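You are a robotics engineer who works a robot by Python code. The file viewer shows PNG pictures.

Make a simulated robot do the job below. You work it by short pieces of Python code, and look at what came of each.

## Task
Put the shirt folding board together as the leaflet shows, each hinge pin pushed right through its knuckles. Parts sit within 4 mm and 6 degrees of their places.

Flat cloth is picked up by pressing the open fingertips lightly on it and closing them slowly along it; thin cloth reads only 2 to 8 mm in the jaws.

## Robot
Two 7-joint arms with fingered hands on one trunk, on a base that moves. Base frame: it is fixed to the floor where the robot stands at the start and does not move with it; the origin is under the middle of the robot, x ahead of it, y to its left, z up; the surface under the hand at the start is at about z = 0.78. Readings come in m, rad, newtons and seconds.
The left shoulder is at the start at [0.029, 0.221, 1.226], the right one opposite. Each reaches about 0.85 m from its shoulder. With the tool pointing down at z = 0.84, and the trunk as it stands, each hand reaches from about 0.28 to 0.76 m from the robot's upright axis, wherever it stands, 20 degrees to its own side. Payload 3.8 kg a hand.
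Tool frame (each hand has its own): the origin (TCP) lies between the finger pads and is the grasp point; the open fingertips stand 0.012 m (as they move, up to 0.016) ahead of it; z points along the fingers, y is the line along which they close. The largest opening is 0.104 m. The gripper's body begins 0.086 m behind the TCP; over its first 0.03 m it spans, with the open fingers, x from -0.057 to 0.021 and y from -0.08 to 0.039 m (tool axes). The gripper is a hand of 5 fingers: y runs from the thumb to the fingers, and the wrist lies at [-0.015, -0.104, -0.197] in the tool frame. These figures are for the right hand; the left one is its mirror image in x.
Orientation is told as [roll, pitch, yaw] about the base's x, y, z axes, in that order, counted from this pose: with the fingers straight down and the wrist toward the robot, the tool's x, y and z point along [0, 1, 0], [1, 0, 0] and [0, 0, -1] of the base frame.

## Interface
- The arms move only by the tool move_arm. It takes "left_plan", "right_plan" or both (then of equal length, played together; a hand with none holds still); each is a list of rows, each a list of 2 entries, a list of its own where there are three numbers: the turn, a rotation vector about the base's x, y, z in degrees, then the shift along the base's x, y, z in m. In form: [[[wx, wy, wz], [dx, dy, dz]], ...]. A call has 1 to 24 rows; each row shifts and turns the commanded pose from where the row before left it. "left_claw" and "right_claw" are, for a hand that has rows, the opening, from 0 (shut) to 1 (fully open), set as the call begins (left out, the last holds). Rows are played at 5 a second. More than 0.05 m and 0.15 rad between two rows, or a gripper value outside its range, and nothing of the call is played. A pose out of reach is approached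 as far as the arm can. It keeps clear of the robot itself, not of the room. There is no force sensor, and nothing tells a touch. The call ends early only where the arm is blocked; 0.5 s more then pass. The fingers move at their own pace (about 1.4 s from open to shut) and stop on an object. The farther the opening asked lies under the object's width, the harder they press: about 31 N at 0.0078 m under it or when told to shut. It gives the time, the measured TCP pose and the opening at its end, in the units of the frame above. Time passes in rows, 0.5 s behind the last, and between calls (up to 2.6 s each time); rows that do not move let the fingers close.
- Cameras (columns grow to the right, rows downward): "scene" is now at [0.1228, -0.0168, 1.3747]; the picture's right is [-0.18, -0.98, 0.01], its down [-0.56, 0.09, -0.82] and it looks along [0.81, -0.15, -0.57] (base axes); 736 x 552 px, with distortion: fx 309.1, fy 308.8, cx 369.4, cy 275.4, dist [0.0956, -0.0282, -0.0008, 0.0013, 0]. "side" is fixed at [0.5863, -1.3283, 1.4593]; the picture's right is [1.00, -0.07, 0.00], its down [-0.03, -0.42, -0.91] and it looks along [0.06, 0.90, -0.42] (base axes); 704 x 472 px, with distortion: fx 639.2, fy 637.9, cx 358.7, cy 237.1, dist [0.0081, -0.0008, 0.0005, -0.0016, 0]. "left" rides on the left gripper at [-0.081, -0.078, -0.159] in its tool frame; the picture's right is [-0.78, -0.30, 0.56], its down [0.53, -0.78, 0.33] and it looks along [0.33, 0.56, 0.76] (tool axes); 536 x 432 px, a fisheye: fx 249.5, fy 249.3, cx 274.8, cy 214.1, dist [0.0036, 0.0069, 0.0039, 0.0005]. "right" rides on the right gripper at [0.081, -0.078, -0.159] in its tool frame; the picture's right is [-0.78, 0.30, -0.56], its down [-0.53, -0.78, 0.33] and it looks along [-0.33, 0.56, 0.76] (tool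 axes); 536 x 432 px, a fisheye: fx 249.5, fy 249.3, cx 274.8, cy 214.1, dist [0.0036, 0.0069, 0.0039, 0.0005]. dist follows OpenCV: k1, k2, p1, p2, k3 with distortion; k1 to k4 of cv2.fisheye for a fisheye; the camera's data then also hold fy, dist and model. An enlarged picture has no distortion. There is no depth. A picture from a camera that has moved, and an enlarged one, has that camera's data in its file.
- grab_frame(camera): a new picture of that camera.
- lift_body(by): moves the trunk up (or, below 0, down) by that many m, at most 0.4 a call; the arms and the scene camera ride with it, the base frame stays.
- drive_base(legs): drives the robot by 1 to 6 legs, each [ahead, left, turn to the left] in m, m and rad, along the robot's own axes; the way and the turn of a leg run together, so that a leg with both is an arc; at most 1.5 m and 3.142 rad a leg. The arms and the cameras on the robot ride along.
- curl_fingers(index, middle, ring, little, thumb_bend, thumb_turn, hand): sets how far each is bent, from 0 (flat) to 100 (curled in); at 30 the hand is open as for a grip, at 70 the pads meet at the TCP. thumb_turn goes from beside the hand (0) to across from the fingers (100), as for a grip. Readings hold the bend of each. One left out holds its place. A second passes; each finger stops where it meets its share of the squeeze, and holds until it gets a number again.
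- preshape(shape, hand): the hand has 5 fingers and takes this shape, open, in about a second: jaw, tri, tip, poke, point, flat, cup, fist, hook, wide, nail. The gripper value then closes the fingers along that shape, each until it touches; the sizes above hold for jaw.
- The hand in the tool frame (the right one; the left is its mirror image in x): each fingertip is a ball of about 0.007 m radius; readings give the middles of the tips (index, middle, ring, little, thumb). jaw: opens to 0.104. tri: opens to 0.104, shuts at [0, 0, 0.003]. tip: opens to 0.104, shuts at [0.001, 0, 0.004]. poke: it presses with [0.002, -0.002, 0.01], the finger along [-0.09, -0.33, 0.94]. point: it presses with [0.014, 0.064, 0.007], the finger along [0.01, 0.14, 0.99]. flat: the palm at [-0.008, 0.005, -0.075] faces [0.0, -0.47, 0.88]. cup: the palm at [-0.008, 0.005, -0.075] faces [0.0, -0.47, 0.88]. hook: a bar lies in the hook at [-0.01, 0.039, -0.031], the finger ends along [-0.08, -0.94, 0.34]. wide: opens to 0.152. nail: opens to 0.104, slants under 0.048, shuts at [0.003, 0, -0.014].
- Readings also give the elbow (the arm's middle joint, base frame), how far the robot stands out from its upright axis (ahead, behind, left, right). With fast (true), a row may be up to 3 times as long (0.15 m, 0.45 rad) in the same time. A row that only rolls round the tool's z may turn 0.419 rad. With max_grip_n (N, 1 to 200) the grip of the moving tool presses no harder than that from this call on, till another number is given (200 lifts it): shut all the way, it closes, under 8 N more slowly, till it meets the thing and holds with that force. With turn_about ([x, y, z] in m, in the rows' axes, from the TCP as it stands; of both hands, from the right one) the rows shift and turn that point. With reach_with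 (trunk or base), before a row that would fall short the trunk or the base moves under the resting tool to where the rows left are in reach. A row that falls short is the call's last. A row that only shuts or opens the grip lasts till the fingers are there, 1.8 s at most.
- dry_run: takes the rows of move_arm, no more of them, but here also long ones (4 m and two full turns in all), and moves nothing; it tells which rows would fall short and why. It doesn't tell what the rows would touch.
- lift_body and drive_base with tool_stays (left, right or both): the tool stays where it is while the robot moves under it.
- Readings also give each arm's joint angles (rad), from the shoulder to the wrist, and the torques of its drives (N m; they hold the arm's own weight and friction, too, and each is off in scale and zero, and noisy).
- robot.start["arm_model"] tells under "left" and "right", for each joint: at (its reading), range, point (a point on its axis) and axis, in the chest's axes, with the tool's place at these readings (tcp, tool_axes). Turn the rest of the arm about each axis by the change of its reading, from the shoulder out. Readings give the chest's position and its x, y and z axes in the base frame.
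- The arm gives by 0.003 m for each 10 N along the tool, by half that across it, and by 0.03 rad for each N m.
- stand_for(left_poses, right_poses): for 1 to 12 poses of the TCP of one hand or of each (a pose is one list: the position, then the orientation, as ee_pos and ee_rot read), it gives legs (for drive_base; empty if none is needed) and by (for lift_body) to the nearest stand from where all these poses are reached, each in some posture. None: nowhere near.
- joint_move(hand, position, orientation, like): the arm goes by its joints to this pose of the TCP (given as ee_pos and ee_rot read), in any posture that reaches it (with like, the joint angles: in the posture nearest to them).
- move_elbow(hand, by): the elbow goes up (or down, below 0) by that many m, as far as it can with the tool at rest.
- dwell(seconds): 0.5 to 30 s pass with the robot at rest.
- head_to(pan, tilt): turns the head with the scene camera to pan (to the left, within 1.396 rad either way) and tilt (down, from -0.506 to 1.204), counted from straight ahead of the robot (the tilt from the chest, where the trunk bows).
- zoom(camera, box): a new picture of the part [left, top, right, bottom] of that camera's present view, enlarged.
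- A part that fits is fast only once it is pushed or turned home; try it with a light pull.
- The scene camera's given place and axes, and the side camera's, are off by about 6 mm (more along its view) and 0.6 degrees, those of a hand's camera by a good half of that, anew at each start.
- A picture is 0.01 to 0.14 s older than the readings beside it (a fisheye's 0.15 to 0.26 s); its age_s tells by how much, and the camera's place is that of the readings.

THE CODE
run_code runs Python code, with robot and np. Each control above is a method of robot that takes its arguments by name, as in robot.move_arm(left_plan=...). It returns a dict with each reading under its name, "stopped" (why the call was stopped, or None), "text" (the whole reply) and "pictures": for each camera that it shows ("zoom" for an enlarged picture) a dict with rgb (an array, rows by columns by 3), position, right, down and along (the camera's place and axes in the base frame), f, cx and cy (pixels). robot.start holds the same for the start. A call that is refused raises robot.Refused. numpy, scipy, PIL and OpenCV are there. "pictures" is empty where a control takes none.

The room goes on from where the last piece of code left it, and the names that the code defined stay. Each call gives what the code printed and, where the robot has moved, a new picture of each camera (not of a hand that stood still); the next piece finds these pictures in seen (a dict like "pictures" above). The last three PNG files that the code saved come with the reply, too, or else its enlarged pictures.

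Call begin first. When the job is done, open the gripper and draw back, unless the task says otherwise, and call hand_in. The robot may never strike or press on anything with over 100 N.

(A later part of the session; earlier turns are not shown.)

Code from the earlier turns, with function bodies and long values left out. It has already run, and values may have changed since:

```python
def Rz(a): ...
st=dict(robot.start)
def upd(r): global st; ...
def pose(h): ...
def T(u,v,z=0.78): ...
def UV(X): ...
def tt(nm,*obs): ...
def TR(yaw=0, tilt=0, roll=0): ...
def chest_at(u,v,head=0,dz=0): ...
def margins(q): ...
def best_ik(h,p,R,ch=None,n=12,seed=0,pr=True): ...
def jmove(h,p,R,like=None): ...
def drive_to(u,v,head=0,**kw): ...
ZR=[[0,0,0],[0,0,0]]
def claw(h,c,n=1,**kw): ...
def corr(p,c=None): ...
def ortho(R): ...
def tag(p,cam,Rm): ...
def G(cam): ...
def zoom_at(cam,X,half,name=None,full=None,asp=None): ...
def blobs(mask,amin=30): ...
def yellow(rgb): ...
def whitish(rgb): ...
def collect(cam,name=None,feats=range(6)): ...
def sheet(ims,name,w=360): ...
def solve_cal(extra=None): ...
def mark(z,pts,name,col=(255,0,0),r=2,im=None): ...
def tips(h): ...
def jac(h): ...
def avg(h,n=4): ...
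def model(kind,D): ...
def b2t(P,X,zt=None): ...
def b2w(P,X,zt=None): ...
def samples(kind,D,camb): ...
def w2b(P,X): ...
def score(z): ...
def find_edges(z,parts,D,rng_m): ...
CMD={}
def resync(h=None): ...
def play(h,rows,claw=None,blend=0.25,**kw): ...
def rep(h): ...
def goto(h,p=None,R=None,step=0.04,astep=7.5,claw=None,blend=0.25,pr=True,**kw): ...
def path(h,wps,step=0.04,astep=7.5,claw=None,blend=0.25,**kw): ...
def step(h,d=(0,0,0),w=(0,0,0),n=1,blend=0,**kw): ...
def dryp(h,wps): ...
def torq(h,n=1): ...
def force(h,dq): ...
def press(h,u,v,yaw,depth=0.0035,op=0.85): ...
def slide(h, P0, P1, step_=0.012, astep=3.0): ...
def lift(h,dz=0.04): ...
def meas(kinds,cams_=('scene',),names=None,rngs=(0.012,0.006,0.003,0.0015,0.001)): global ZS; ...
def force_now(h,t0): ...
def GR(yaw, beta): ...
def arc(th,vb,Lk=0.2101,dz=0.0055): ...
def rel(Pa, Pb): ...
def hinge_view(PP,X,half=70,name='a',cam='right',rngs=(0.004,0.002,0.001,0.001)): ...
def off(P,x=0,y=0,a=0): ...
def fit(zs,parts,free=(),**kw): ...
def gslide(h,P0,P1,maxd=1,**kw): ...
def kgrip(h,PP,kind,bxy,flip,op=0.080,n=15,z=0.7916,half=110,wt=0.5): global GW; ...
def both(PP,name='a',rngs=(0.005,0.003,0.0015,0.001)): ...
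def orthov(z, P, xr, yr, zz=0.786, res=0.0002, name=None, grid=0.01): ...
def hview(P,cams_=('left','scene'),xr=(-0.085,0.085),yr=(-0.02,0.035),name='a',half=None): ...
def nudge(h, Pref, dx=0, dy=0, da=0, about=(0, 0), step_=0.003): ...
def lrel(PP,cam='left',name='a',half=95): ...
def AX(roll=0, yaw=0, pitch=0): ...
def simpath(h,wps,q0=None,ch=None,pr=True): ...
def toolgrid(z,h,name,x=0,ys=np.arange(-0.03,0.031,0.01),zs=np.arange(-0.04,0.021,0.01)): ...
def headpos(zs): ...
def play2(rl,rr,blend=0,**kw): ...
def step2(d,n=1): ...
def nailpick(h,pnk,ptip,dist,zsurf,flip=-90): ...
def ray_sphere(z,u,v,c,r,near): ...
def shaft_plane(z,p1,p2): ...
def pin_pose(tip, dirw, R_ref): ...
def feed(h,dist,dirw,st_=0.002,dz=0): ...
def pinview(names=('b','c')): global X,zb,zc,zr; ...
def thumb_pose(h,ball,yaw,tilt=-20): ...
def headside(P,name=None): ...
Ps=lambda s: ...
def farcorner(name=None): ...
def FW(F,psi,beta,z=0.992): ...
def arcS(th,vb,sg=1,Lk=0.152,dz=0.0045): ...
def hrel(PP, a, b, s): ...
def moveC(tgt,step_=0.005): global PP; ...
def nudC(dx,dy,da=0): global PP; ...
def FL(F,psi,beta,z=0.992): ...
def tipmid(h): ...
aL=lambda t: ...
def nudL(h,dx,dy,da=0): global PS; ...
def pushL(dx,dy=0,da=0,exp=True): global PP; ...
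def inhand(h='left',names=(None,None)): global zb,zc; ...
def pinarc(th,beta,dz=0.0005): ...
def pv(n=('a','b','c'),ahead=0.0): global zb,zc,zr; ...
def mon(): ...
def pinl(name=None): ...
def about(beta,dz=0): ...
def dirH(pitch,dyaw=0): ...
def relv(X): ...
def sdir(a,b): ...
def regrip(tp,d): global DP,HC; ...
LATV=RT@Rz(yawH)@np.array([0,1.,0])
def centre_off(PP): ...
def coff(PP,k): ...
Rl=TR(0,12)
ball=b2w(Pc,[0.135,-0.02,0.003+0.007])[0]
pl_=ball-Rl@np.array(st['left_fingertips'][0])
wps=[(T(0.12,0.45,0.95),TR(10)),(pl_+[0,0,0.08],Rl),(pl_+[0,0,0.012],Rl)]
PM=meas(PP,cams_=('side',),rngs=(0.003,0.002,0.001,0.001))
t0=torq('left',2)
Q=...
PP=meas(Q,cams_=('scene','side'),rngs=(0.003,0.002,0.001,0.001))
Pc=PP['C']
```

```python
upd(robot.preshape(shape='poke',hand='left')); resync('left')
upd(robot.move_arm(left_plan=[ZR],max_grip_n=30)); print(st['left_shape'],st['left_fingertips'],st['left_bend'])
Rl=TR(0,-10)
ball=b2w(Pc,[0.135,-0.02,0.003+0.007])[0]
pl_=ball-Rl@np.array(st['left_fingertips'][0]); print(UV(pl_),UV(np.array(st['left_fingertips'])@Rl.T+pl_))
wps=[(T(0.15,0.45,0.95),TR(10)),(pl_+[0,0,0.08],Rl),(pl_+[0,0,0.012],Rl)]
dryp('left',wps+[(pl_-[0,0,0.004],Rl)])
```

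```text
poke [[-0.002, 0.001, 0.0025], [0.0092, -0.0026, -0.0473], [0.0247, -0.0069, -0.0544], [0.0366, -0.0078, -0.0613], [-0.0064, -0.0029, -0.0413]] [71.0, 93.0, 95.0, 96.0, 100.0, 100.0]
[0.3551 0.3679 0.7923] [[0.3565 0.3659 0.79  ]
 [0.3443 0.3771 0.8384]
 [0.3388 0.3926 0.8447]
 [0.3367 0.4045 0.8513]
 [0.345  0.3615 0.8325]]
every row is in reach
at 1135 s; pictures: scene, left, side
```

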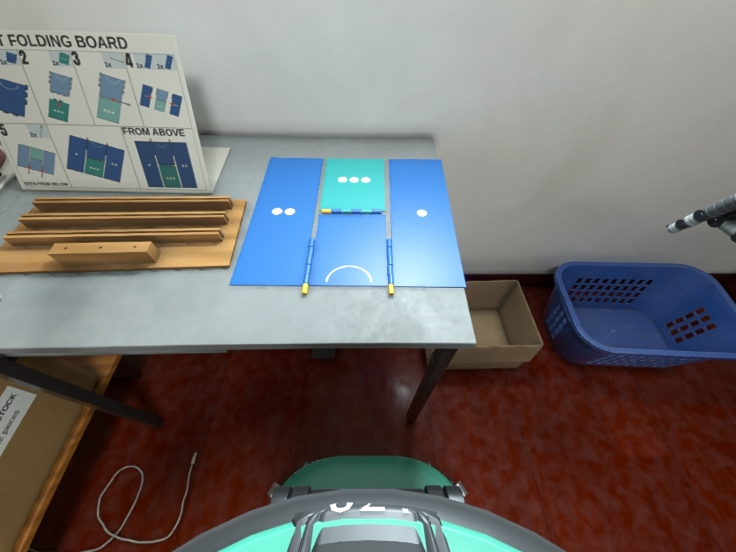

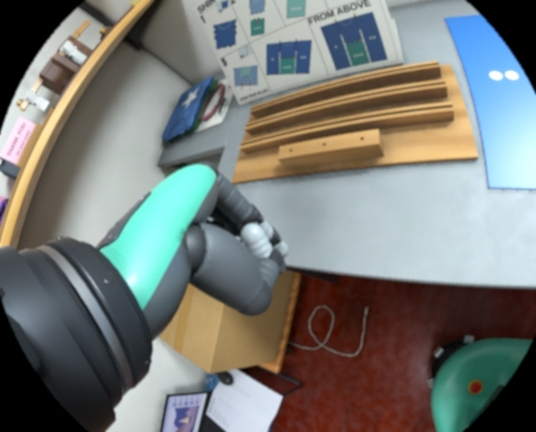

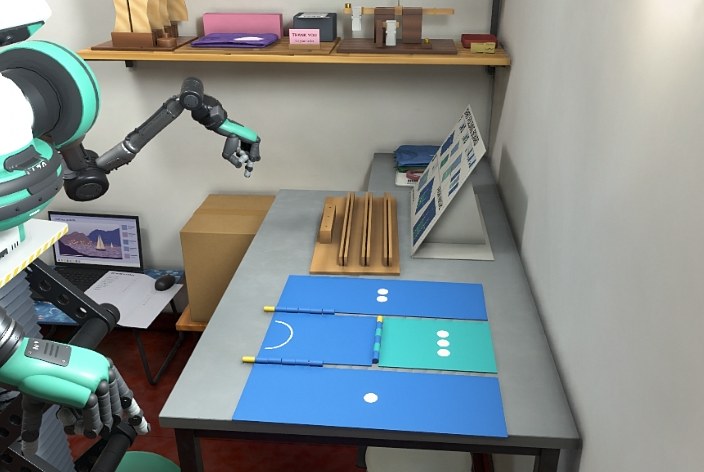

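```python
path('left',wps); upd(robot.dwell(seconds=0.5))
Q=meas(PP,cams_=('side',),rngs=(0.003,0.002,0.001,0.001)); centre_off(Q)
goto('left',pl_+[0,0,0.005],Rl,step=0.002,blend=0); t0=torq('left',2)
for i in range(12):
    step('left',(0,0,-0.001)); f=force_now('left',t0); print((w2b(Pc,tips('left')[0])*1000).round(1),UV(CMD['left'][0])[2].round(4),f,st['left_bend'][0])
    if f[2]>5.5: break
for i in range(6):
    Q=meas(Q,cams_=('side',),rngs=(0.003,0.002,0.001,0.001)); centre_off(Q); f=force_now('left',t0); print(f)
    if coff(Q,'R')[0]>-0.6 or abs(f).max()>16: break
    feed('left',0.001,LATV,st_=0.001)
lift('left',0.06)
path('left',[(T(0.15,0.45,0.95),TR(10)),(T(0.0,0.66,0.95),TR(35))])
upd(robot.dwell(seconds=1.0))
PP=meas(Q,cams_=('scene','side'),rngs=(0.003,0.002,0.001,0.001)); Pc=PP['C']; centre_off(PP)
hrel(PP,'C','L',-1); hrel(PP,'C','R',1)
hview(Pc,cams_=('scene','side'),xr=(-0.11,0.11),yr=(-0.03,0.03),name='a')
hview(Pc,cams_=('scene','side'),xr=(-0.11,0.11),yr=(0.175,0.245),name='b')
zs=zoom_at('scene',b2w(Pc,[0,0.02,0])[0],125,'c')
```

```text
left at [0.3539 0.3652 0.8056] off mm [-0.9 -2.   1. ] deg [0.  0.2 0.1] w 0.0 elb [-0.1   0.47  0.99]
{'C': [0.335, 0.2312, -180.6643], 'F': [0.3357, 0.2316, -180.7716], 'R': [0.3348, 0.2295, -180.9402], 'L': [0.3346, 0.231, -180.9254]} {} n [[134, 155, 244, 238]] med 0.2
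   F centre [   0. -108.] off mm [ 0.26 -0.68] |0.7| angle -0.11
   R centre [163.   0.] off mm [-1.73 -0.64] |1.8| angle -0.28
   L centre [-163.    0.] off mm [-0.17  1.17] |1.2| angle -0.26
left at [0.3569 0.3685 0.7978] off mm [1.8 0.6 0.5] deg [0.1 0.3 0.1] w 0.0 elb [-0.1   0.47  0.99]
[135.5 -21.8  15.1] 0.7963 [-2.1  0.4  0.4] 71.0
[135.1 -21.7  12.1] 0.7953 [-0.7  0.2  0.3] 71.0
[136.  -21.8  13.1] 0.7943 [-0.5  0.2  0. ] 71.0
[135.5 -23.3  11.4] 0.7933 [-1.2  0.3  0.7] 71.0
[135.4 -23.3  11.3] 0.7923 [-0.2  0.1  0.7] 71.0
[134.7 -19.9  10.5] 0.7913 [-0.9 -0.3  2.4] 71.0
[134.6 -19.8  10.5] 0.7903 [-4.7  0.1  5.2] 71.0
[134.5 -19.9  10.6] 0.7893 [-7.1  0.7  8.4] 71.0
{'C': [0.335, 0.2312, -180.6581], 'F': [0.3357, 0.2316, -180.7845], 'R': [0.3347, 0.2296, -180.9919], 'L': [0.3346, 0.231, -180.9193]} {} n [[130, 154, 234, 236]] med 0.2
   F centre [   0. -108.] off mm [ 0.23 -0.65] |0.7| angle -0.13
   R centre [163.   0.] off mm [-1.57 -0.62] |1.7| angle -0.33
   L centre [-163.    0.] off mm [-0.17  1.18] |1.2| angle -0.26
[-7.1  0.7  8.4]
left at [0.3562 0.3678 0.7929] off mm [ 1.1 -1.1  3.6] deg [ 0.  -0.1  0. ] w 0.0 elb [-0.1   0.47  0.98]
{'C': [0.335, 0.2312, -180.6522], 'F': [0.3357, 0.2316, -180.7799], 'R': [0.3347, 0.2297, -181.0453], 'L': [0.3346, 0.231, -180.9177]} {} n [[135, 154, 245, 236]] med 0.2
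   F centre [   0. -108.] off mm [ 0.23 -0.64] |0.7| angle -0.13
   R centre [163.   0.] off mm [-1.48 -0.83] |1.7| angle -0.39
   L centre [-163.    0.] off mm [-0.16  1.2 ] |1.2| angle -0.27
[-6.2 -0.2  8.5]
left at [0.3571 0.368  0.7917] off mm [ 2.  -1.8  2.4] deg [-0.1 -0.4 -0. ] w 0.0 elb [-0.1   0.47  0.99]
{'C': [0.335, 0.2312, -180.6442], 'F': [0.3356, 0.2316, -180.7795], 'R': [0.3347, 0.2297, -181.0246], 'L': [0.3346, 0.231, -180.9164]} {} n [[131, 154, 241, 235]] med 0.2
   F centre [   0. -108.] off mm [ 0.21 -0.64] |0.7| angle -0.14
   R centre [163.   0.] off mm [-1.44 -0.82] |1.7| angle -0.38
   L centre [-163.    0.] off mm [-0.17  1.22] |1.2| angle -0.27
[-7.2 -0.3  8.9]
left at [0.3566 0.3686 0.7926] off mm [ 1.6 -2.3  3.3] deg [-0.2 -0.5 -0. ] w 0.0 elb [-0.1   0.47  0.99]
{'C': [0.335, 0.2312, -180.6535], 'F': [0.3356, 0.2316, -180.7752], 'R': [0.3348, 0.2297, -180.986], 'L': [0.3346, 0.231, -180.9155]} {} n [[130, 154, 241, 235]] med 0.2
   F centre [   0. -108.] off mm [ 0.24 -0.64] |0.7| angle -0.12
   R centre [163.   0.] off mm [-1.42 -0.77] |1.6| angle -0.33
   L centre [-163.    0.] off mm [-0.16  1.19] |1.2| angle -0.26
[-3.6 -1.1  7.2]
left at [0.3581 0.3728 0.7932] off mm [3.  1.  3.9] deg [-0.2 -0.4 -0. ] w 0.0 elb [-0.1   0.47  0.98]
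{'C': [0.335, 0.2312, -180.6491], 'F': [0.3357, 0.2316, -180.7766], 'R': [0.3347, 0.2298, -180.9857], 'L': [0.3346, 0.231, -180.9152]} {} n [[133, 154, 244, 236]] med 0.2
   F centre [   0. -108.] off mm [ 0.22 -0.64] |0.7| angle -0.13
   R centre [163.   0.] off mm [-1.39 -0.67] |1.5| angle -0.34
   L centre [-163.    0.] off mm [-0.17  1.21] |1.2| angle -0.27
[-2.7 -0.9  6.1]
left at [0.3575 0.3721 0.7922] off mm [ 2.3 -0.7  2.9] deg [-0.1 -0.4 -0. ] w 0.0 elb [-0.1   0.47  0.98]
{'C': [0.335, 0.2312, -180.6446], 'F': [0.3357, 0.2316, -180.7718], 'R': [0.3353, 0.2301, -180.9584], 'L': [0.3346, 0.231, -180.9171]} {} n [[133, 154, 241, 236]] med 0.2
   F centre [   0. -108.] off mm [ 0.21 -0.64] |0.7| angle -0.13
   R centre [163.   0.] off mm [-1.13 -1.22] |1.7| angle -0.31
   L centre [-163.    0.] off mm [-0.18  1.22] |1.2| angle -0.27
[-3.1 -0.8  6.8]
left at [0.3571 0.3722 0.7929] off mm [ 2.  -1.7  3.6] deg [-0.1 -0.5 -0. ] w 0.0 elb [-0.1   0.47  0.98]
left at [0.0018 0.6595 0.9512] off mm [ 1.4 -0.4  0.9] deg [-0.2 -0.3  0. ] w 0.0 elb [-0.37  0.59  0.96]
{'C': [0.3348, 0.2312, -180.669], 'F': [0.3356, 0.2314, -181.0449], 'R': [0.3347, 0.2293, -181.1376], 'L': [0.3349, 0.2306, -181.0648]} {} n [[132, 188, 258, 298], [138, 156, 255, 241]] med 0.25
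   F centre [   0. -108.] off mm [-0.46 -0.83] |1.0| angle -0.38
   R centre [163.   0.] off mm [-1.87 -1.28] |2.3| angle -0.47
   L centre [-163.    0.] off mm [-0.53  0.96] |1.1| angle -0.40
  L in C: dx neck 0.83 dx inner 0.17 dy 0.42 da -0.40
  R in C: dx neck -0.24 dx inner -1.03 dy -0.65 da -0.47
scene camera in board frame [-0.041  0.555  0.519]
side camera in board frame [-0.989 -0.046  0.678]
scene camera in board frame [-0.041  0.555  0.519]
side camera in board frame [-0.989 -0.046  0.678]
at 1157 s; pictures: scene, side, a.png, b.png, c.png
```

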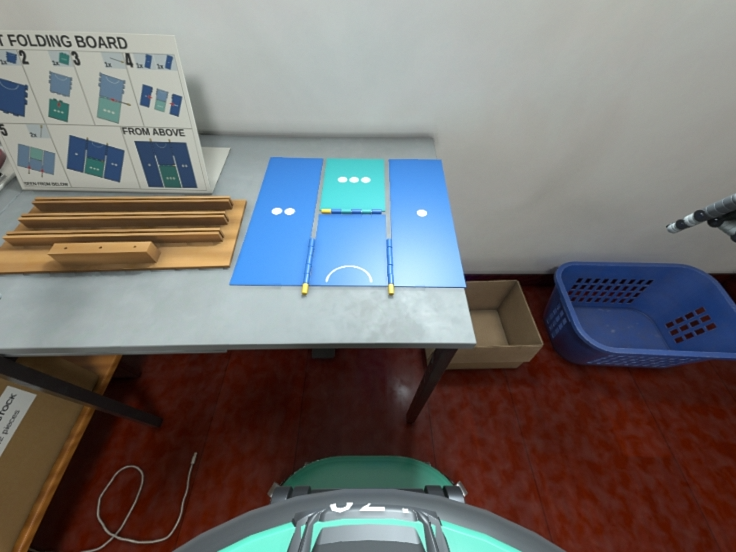

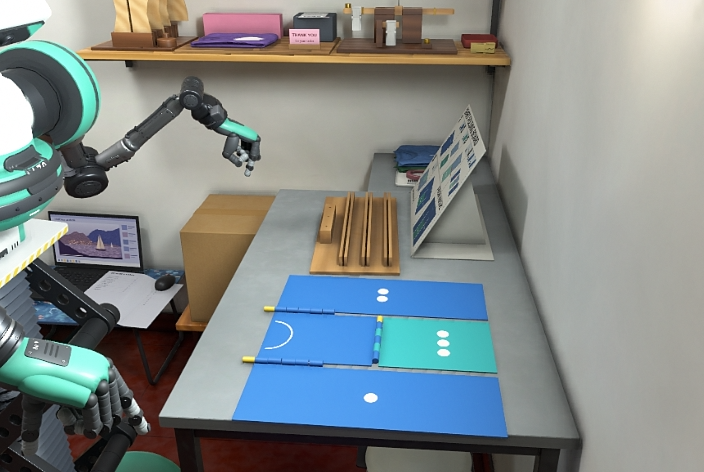

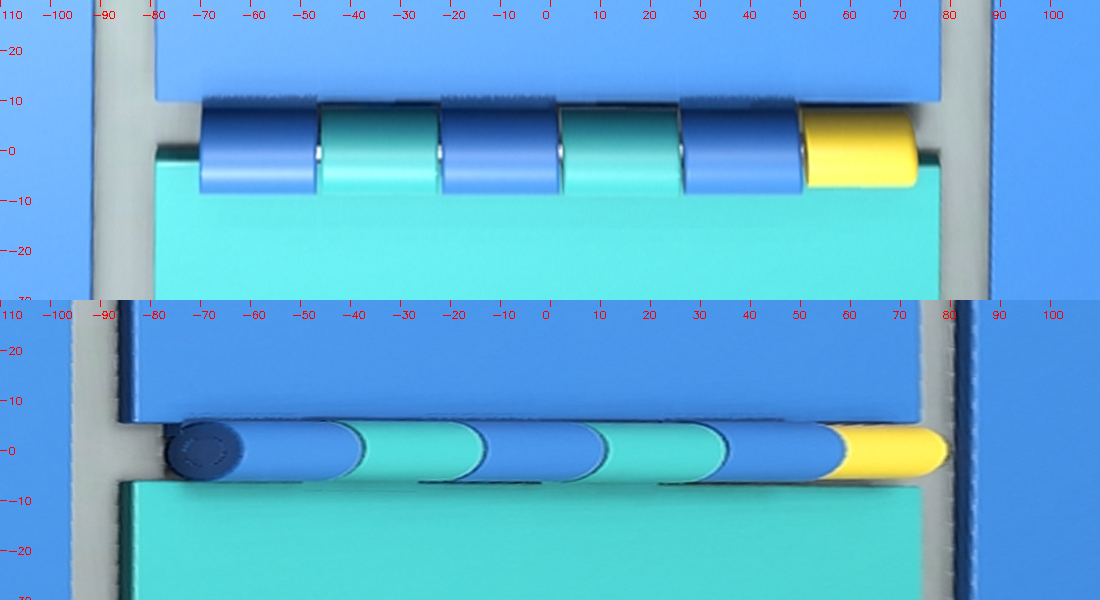

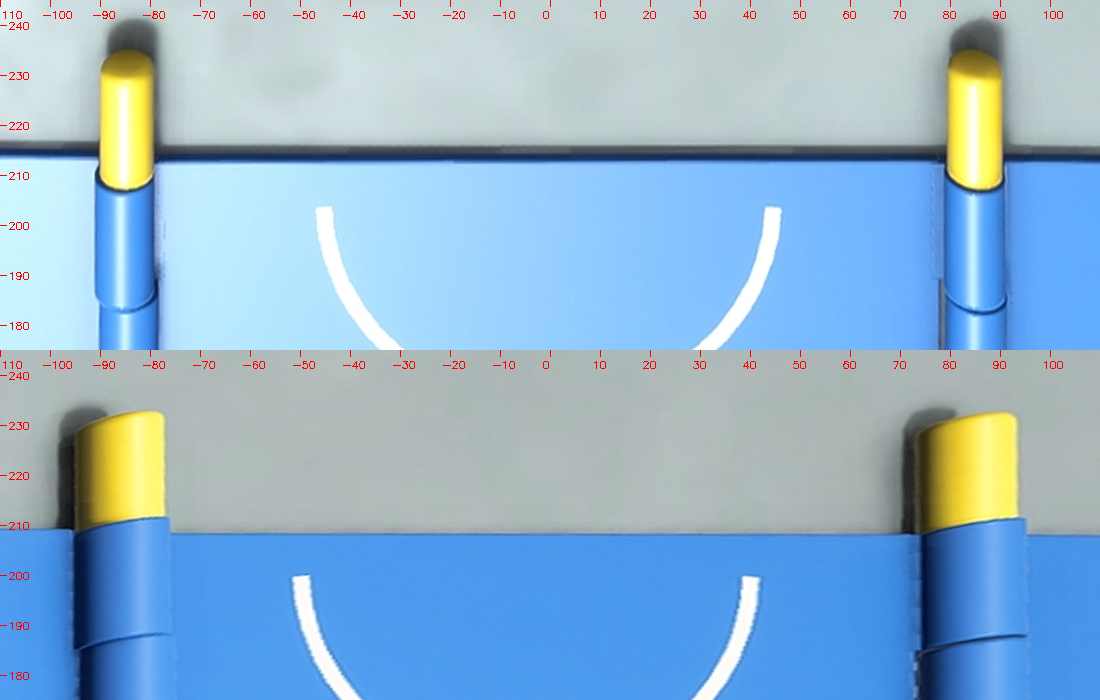

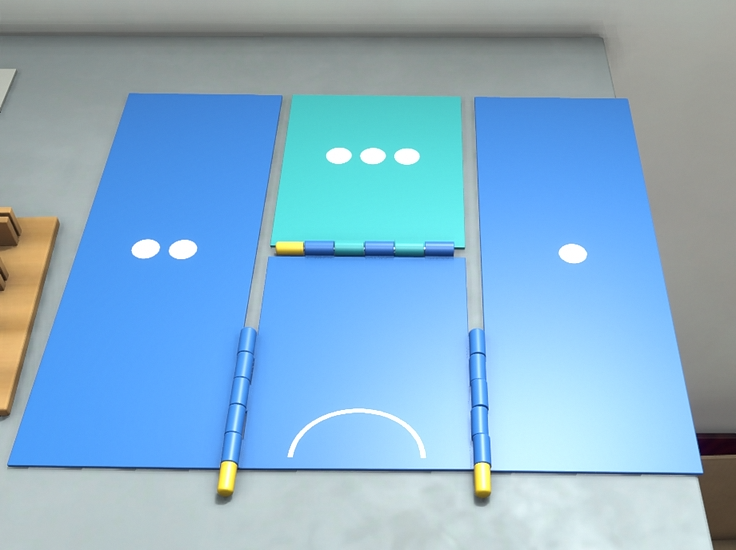

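```python
upd(robot.preshape(shape='jaw',hand='left')); upd(robot.preshape(shape='jaw',hand='right')); resync()
upd(robot.move_arm(left_plan=[ZR],right_plan=[ZR],left_claw=1.0,right_claw=1.0))
upd(robot.dwell(seconds=2))
print(st['left_gripper_width'],st['right_gripper_width'],UV(pose('left')[0]),UV(pose('right')[0]))
PP=meas(PP,cams_=('scene','side'),rngs=(0.003,0.002,0.001,0.001)); centre_off(PP)
zb=zoom_at('side',b2w(PP['C'],[0,0.11,0])[0],80,'b')
```

```text
0.1017 0.0969 [0.0016 0.6597 0.951 ] [ 0.0419 -0.2511  0.97  ]
{'C': [0.3348, 0.2312, -180.6575], 'F': [0.3357, 0.2314, -181.0415], 'R': [0.3347, 0.2293, -181.1435], 'L': [0.3349, 0.2306, -181.0709]} {} n [[130, 188, 252, 283], [139, 155, 256, 242]] med 0.24
   F centre [   0. -108.] off mm [-0.45 -0.94] |1.0| angle -0.38
   R centre [163.   0.] off mm [-1.83 -1.29] |2.2| angle -0.49
   L centre [-163.    0.] off mm [-0.52  1.01] |1.1| angle -0.41
at 1164 s; pictures: scene, left, side, b.png
```

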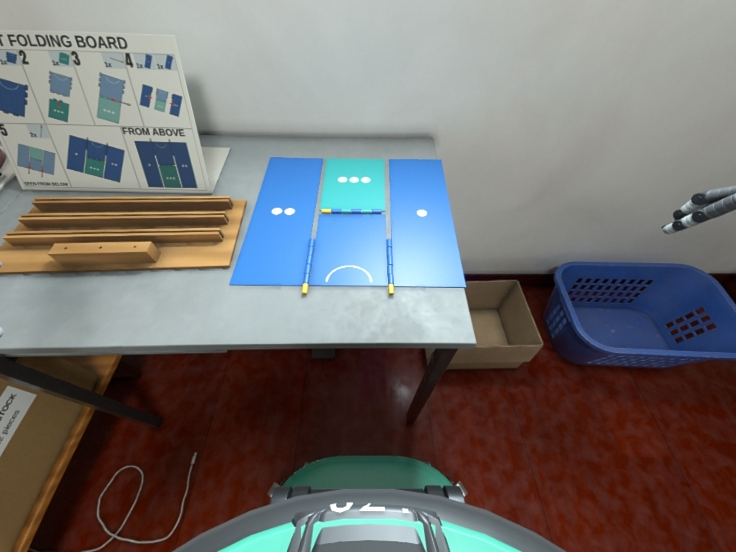

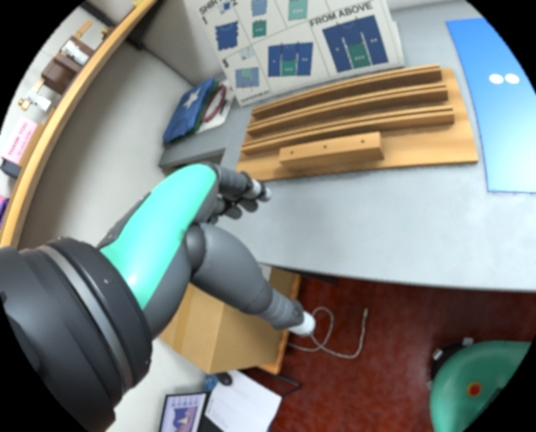

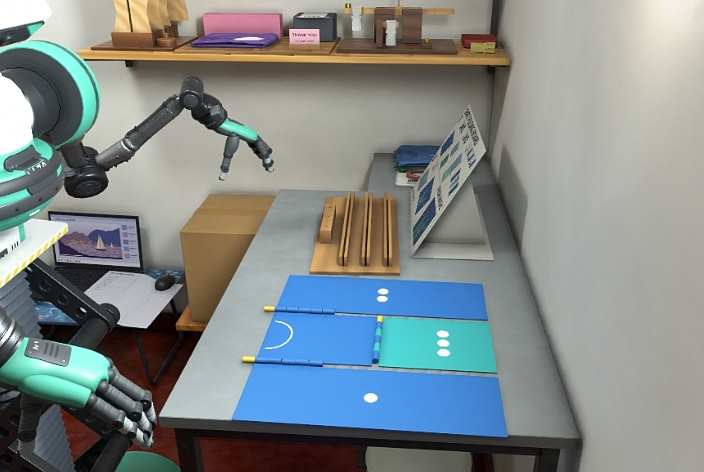

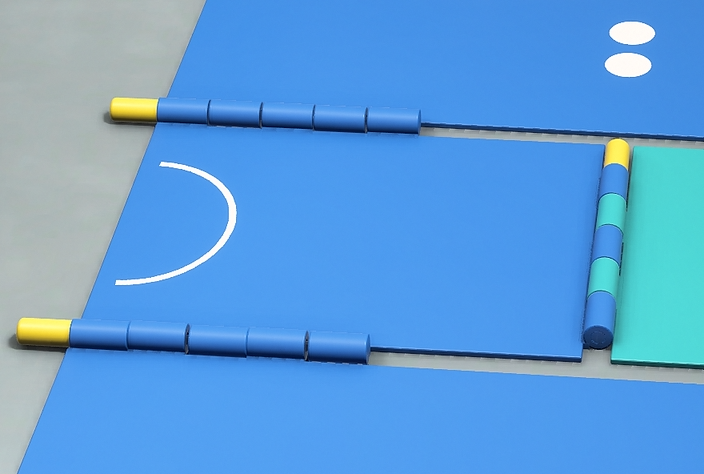

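Request:
hand_in()

```text
Handed in.
```

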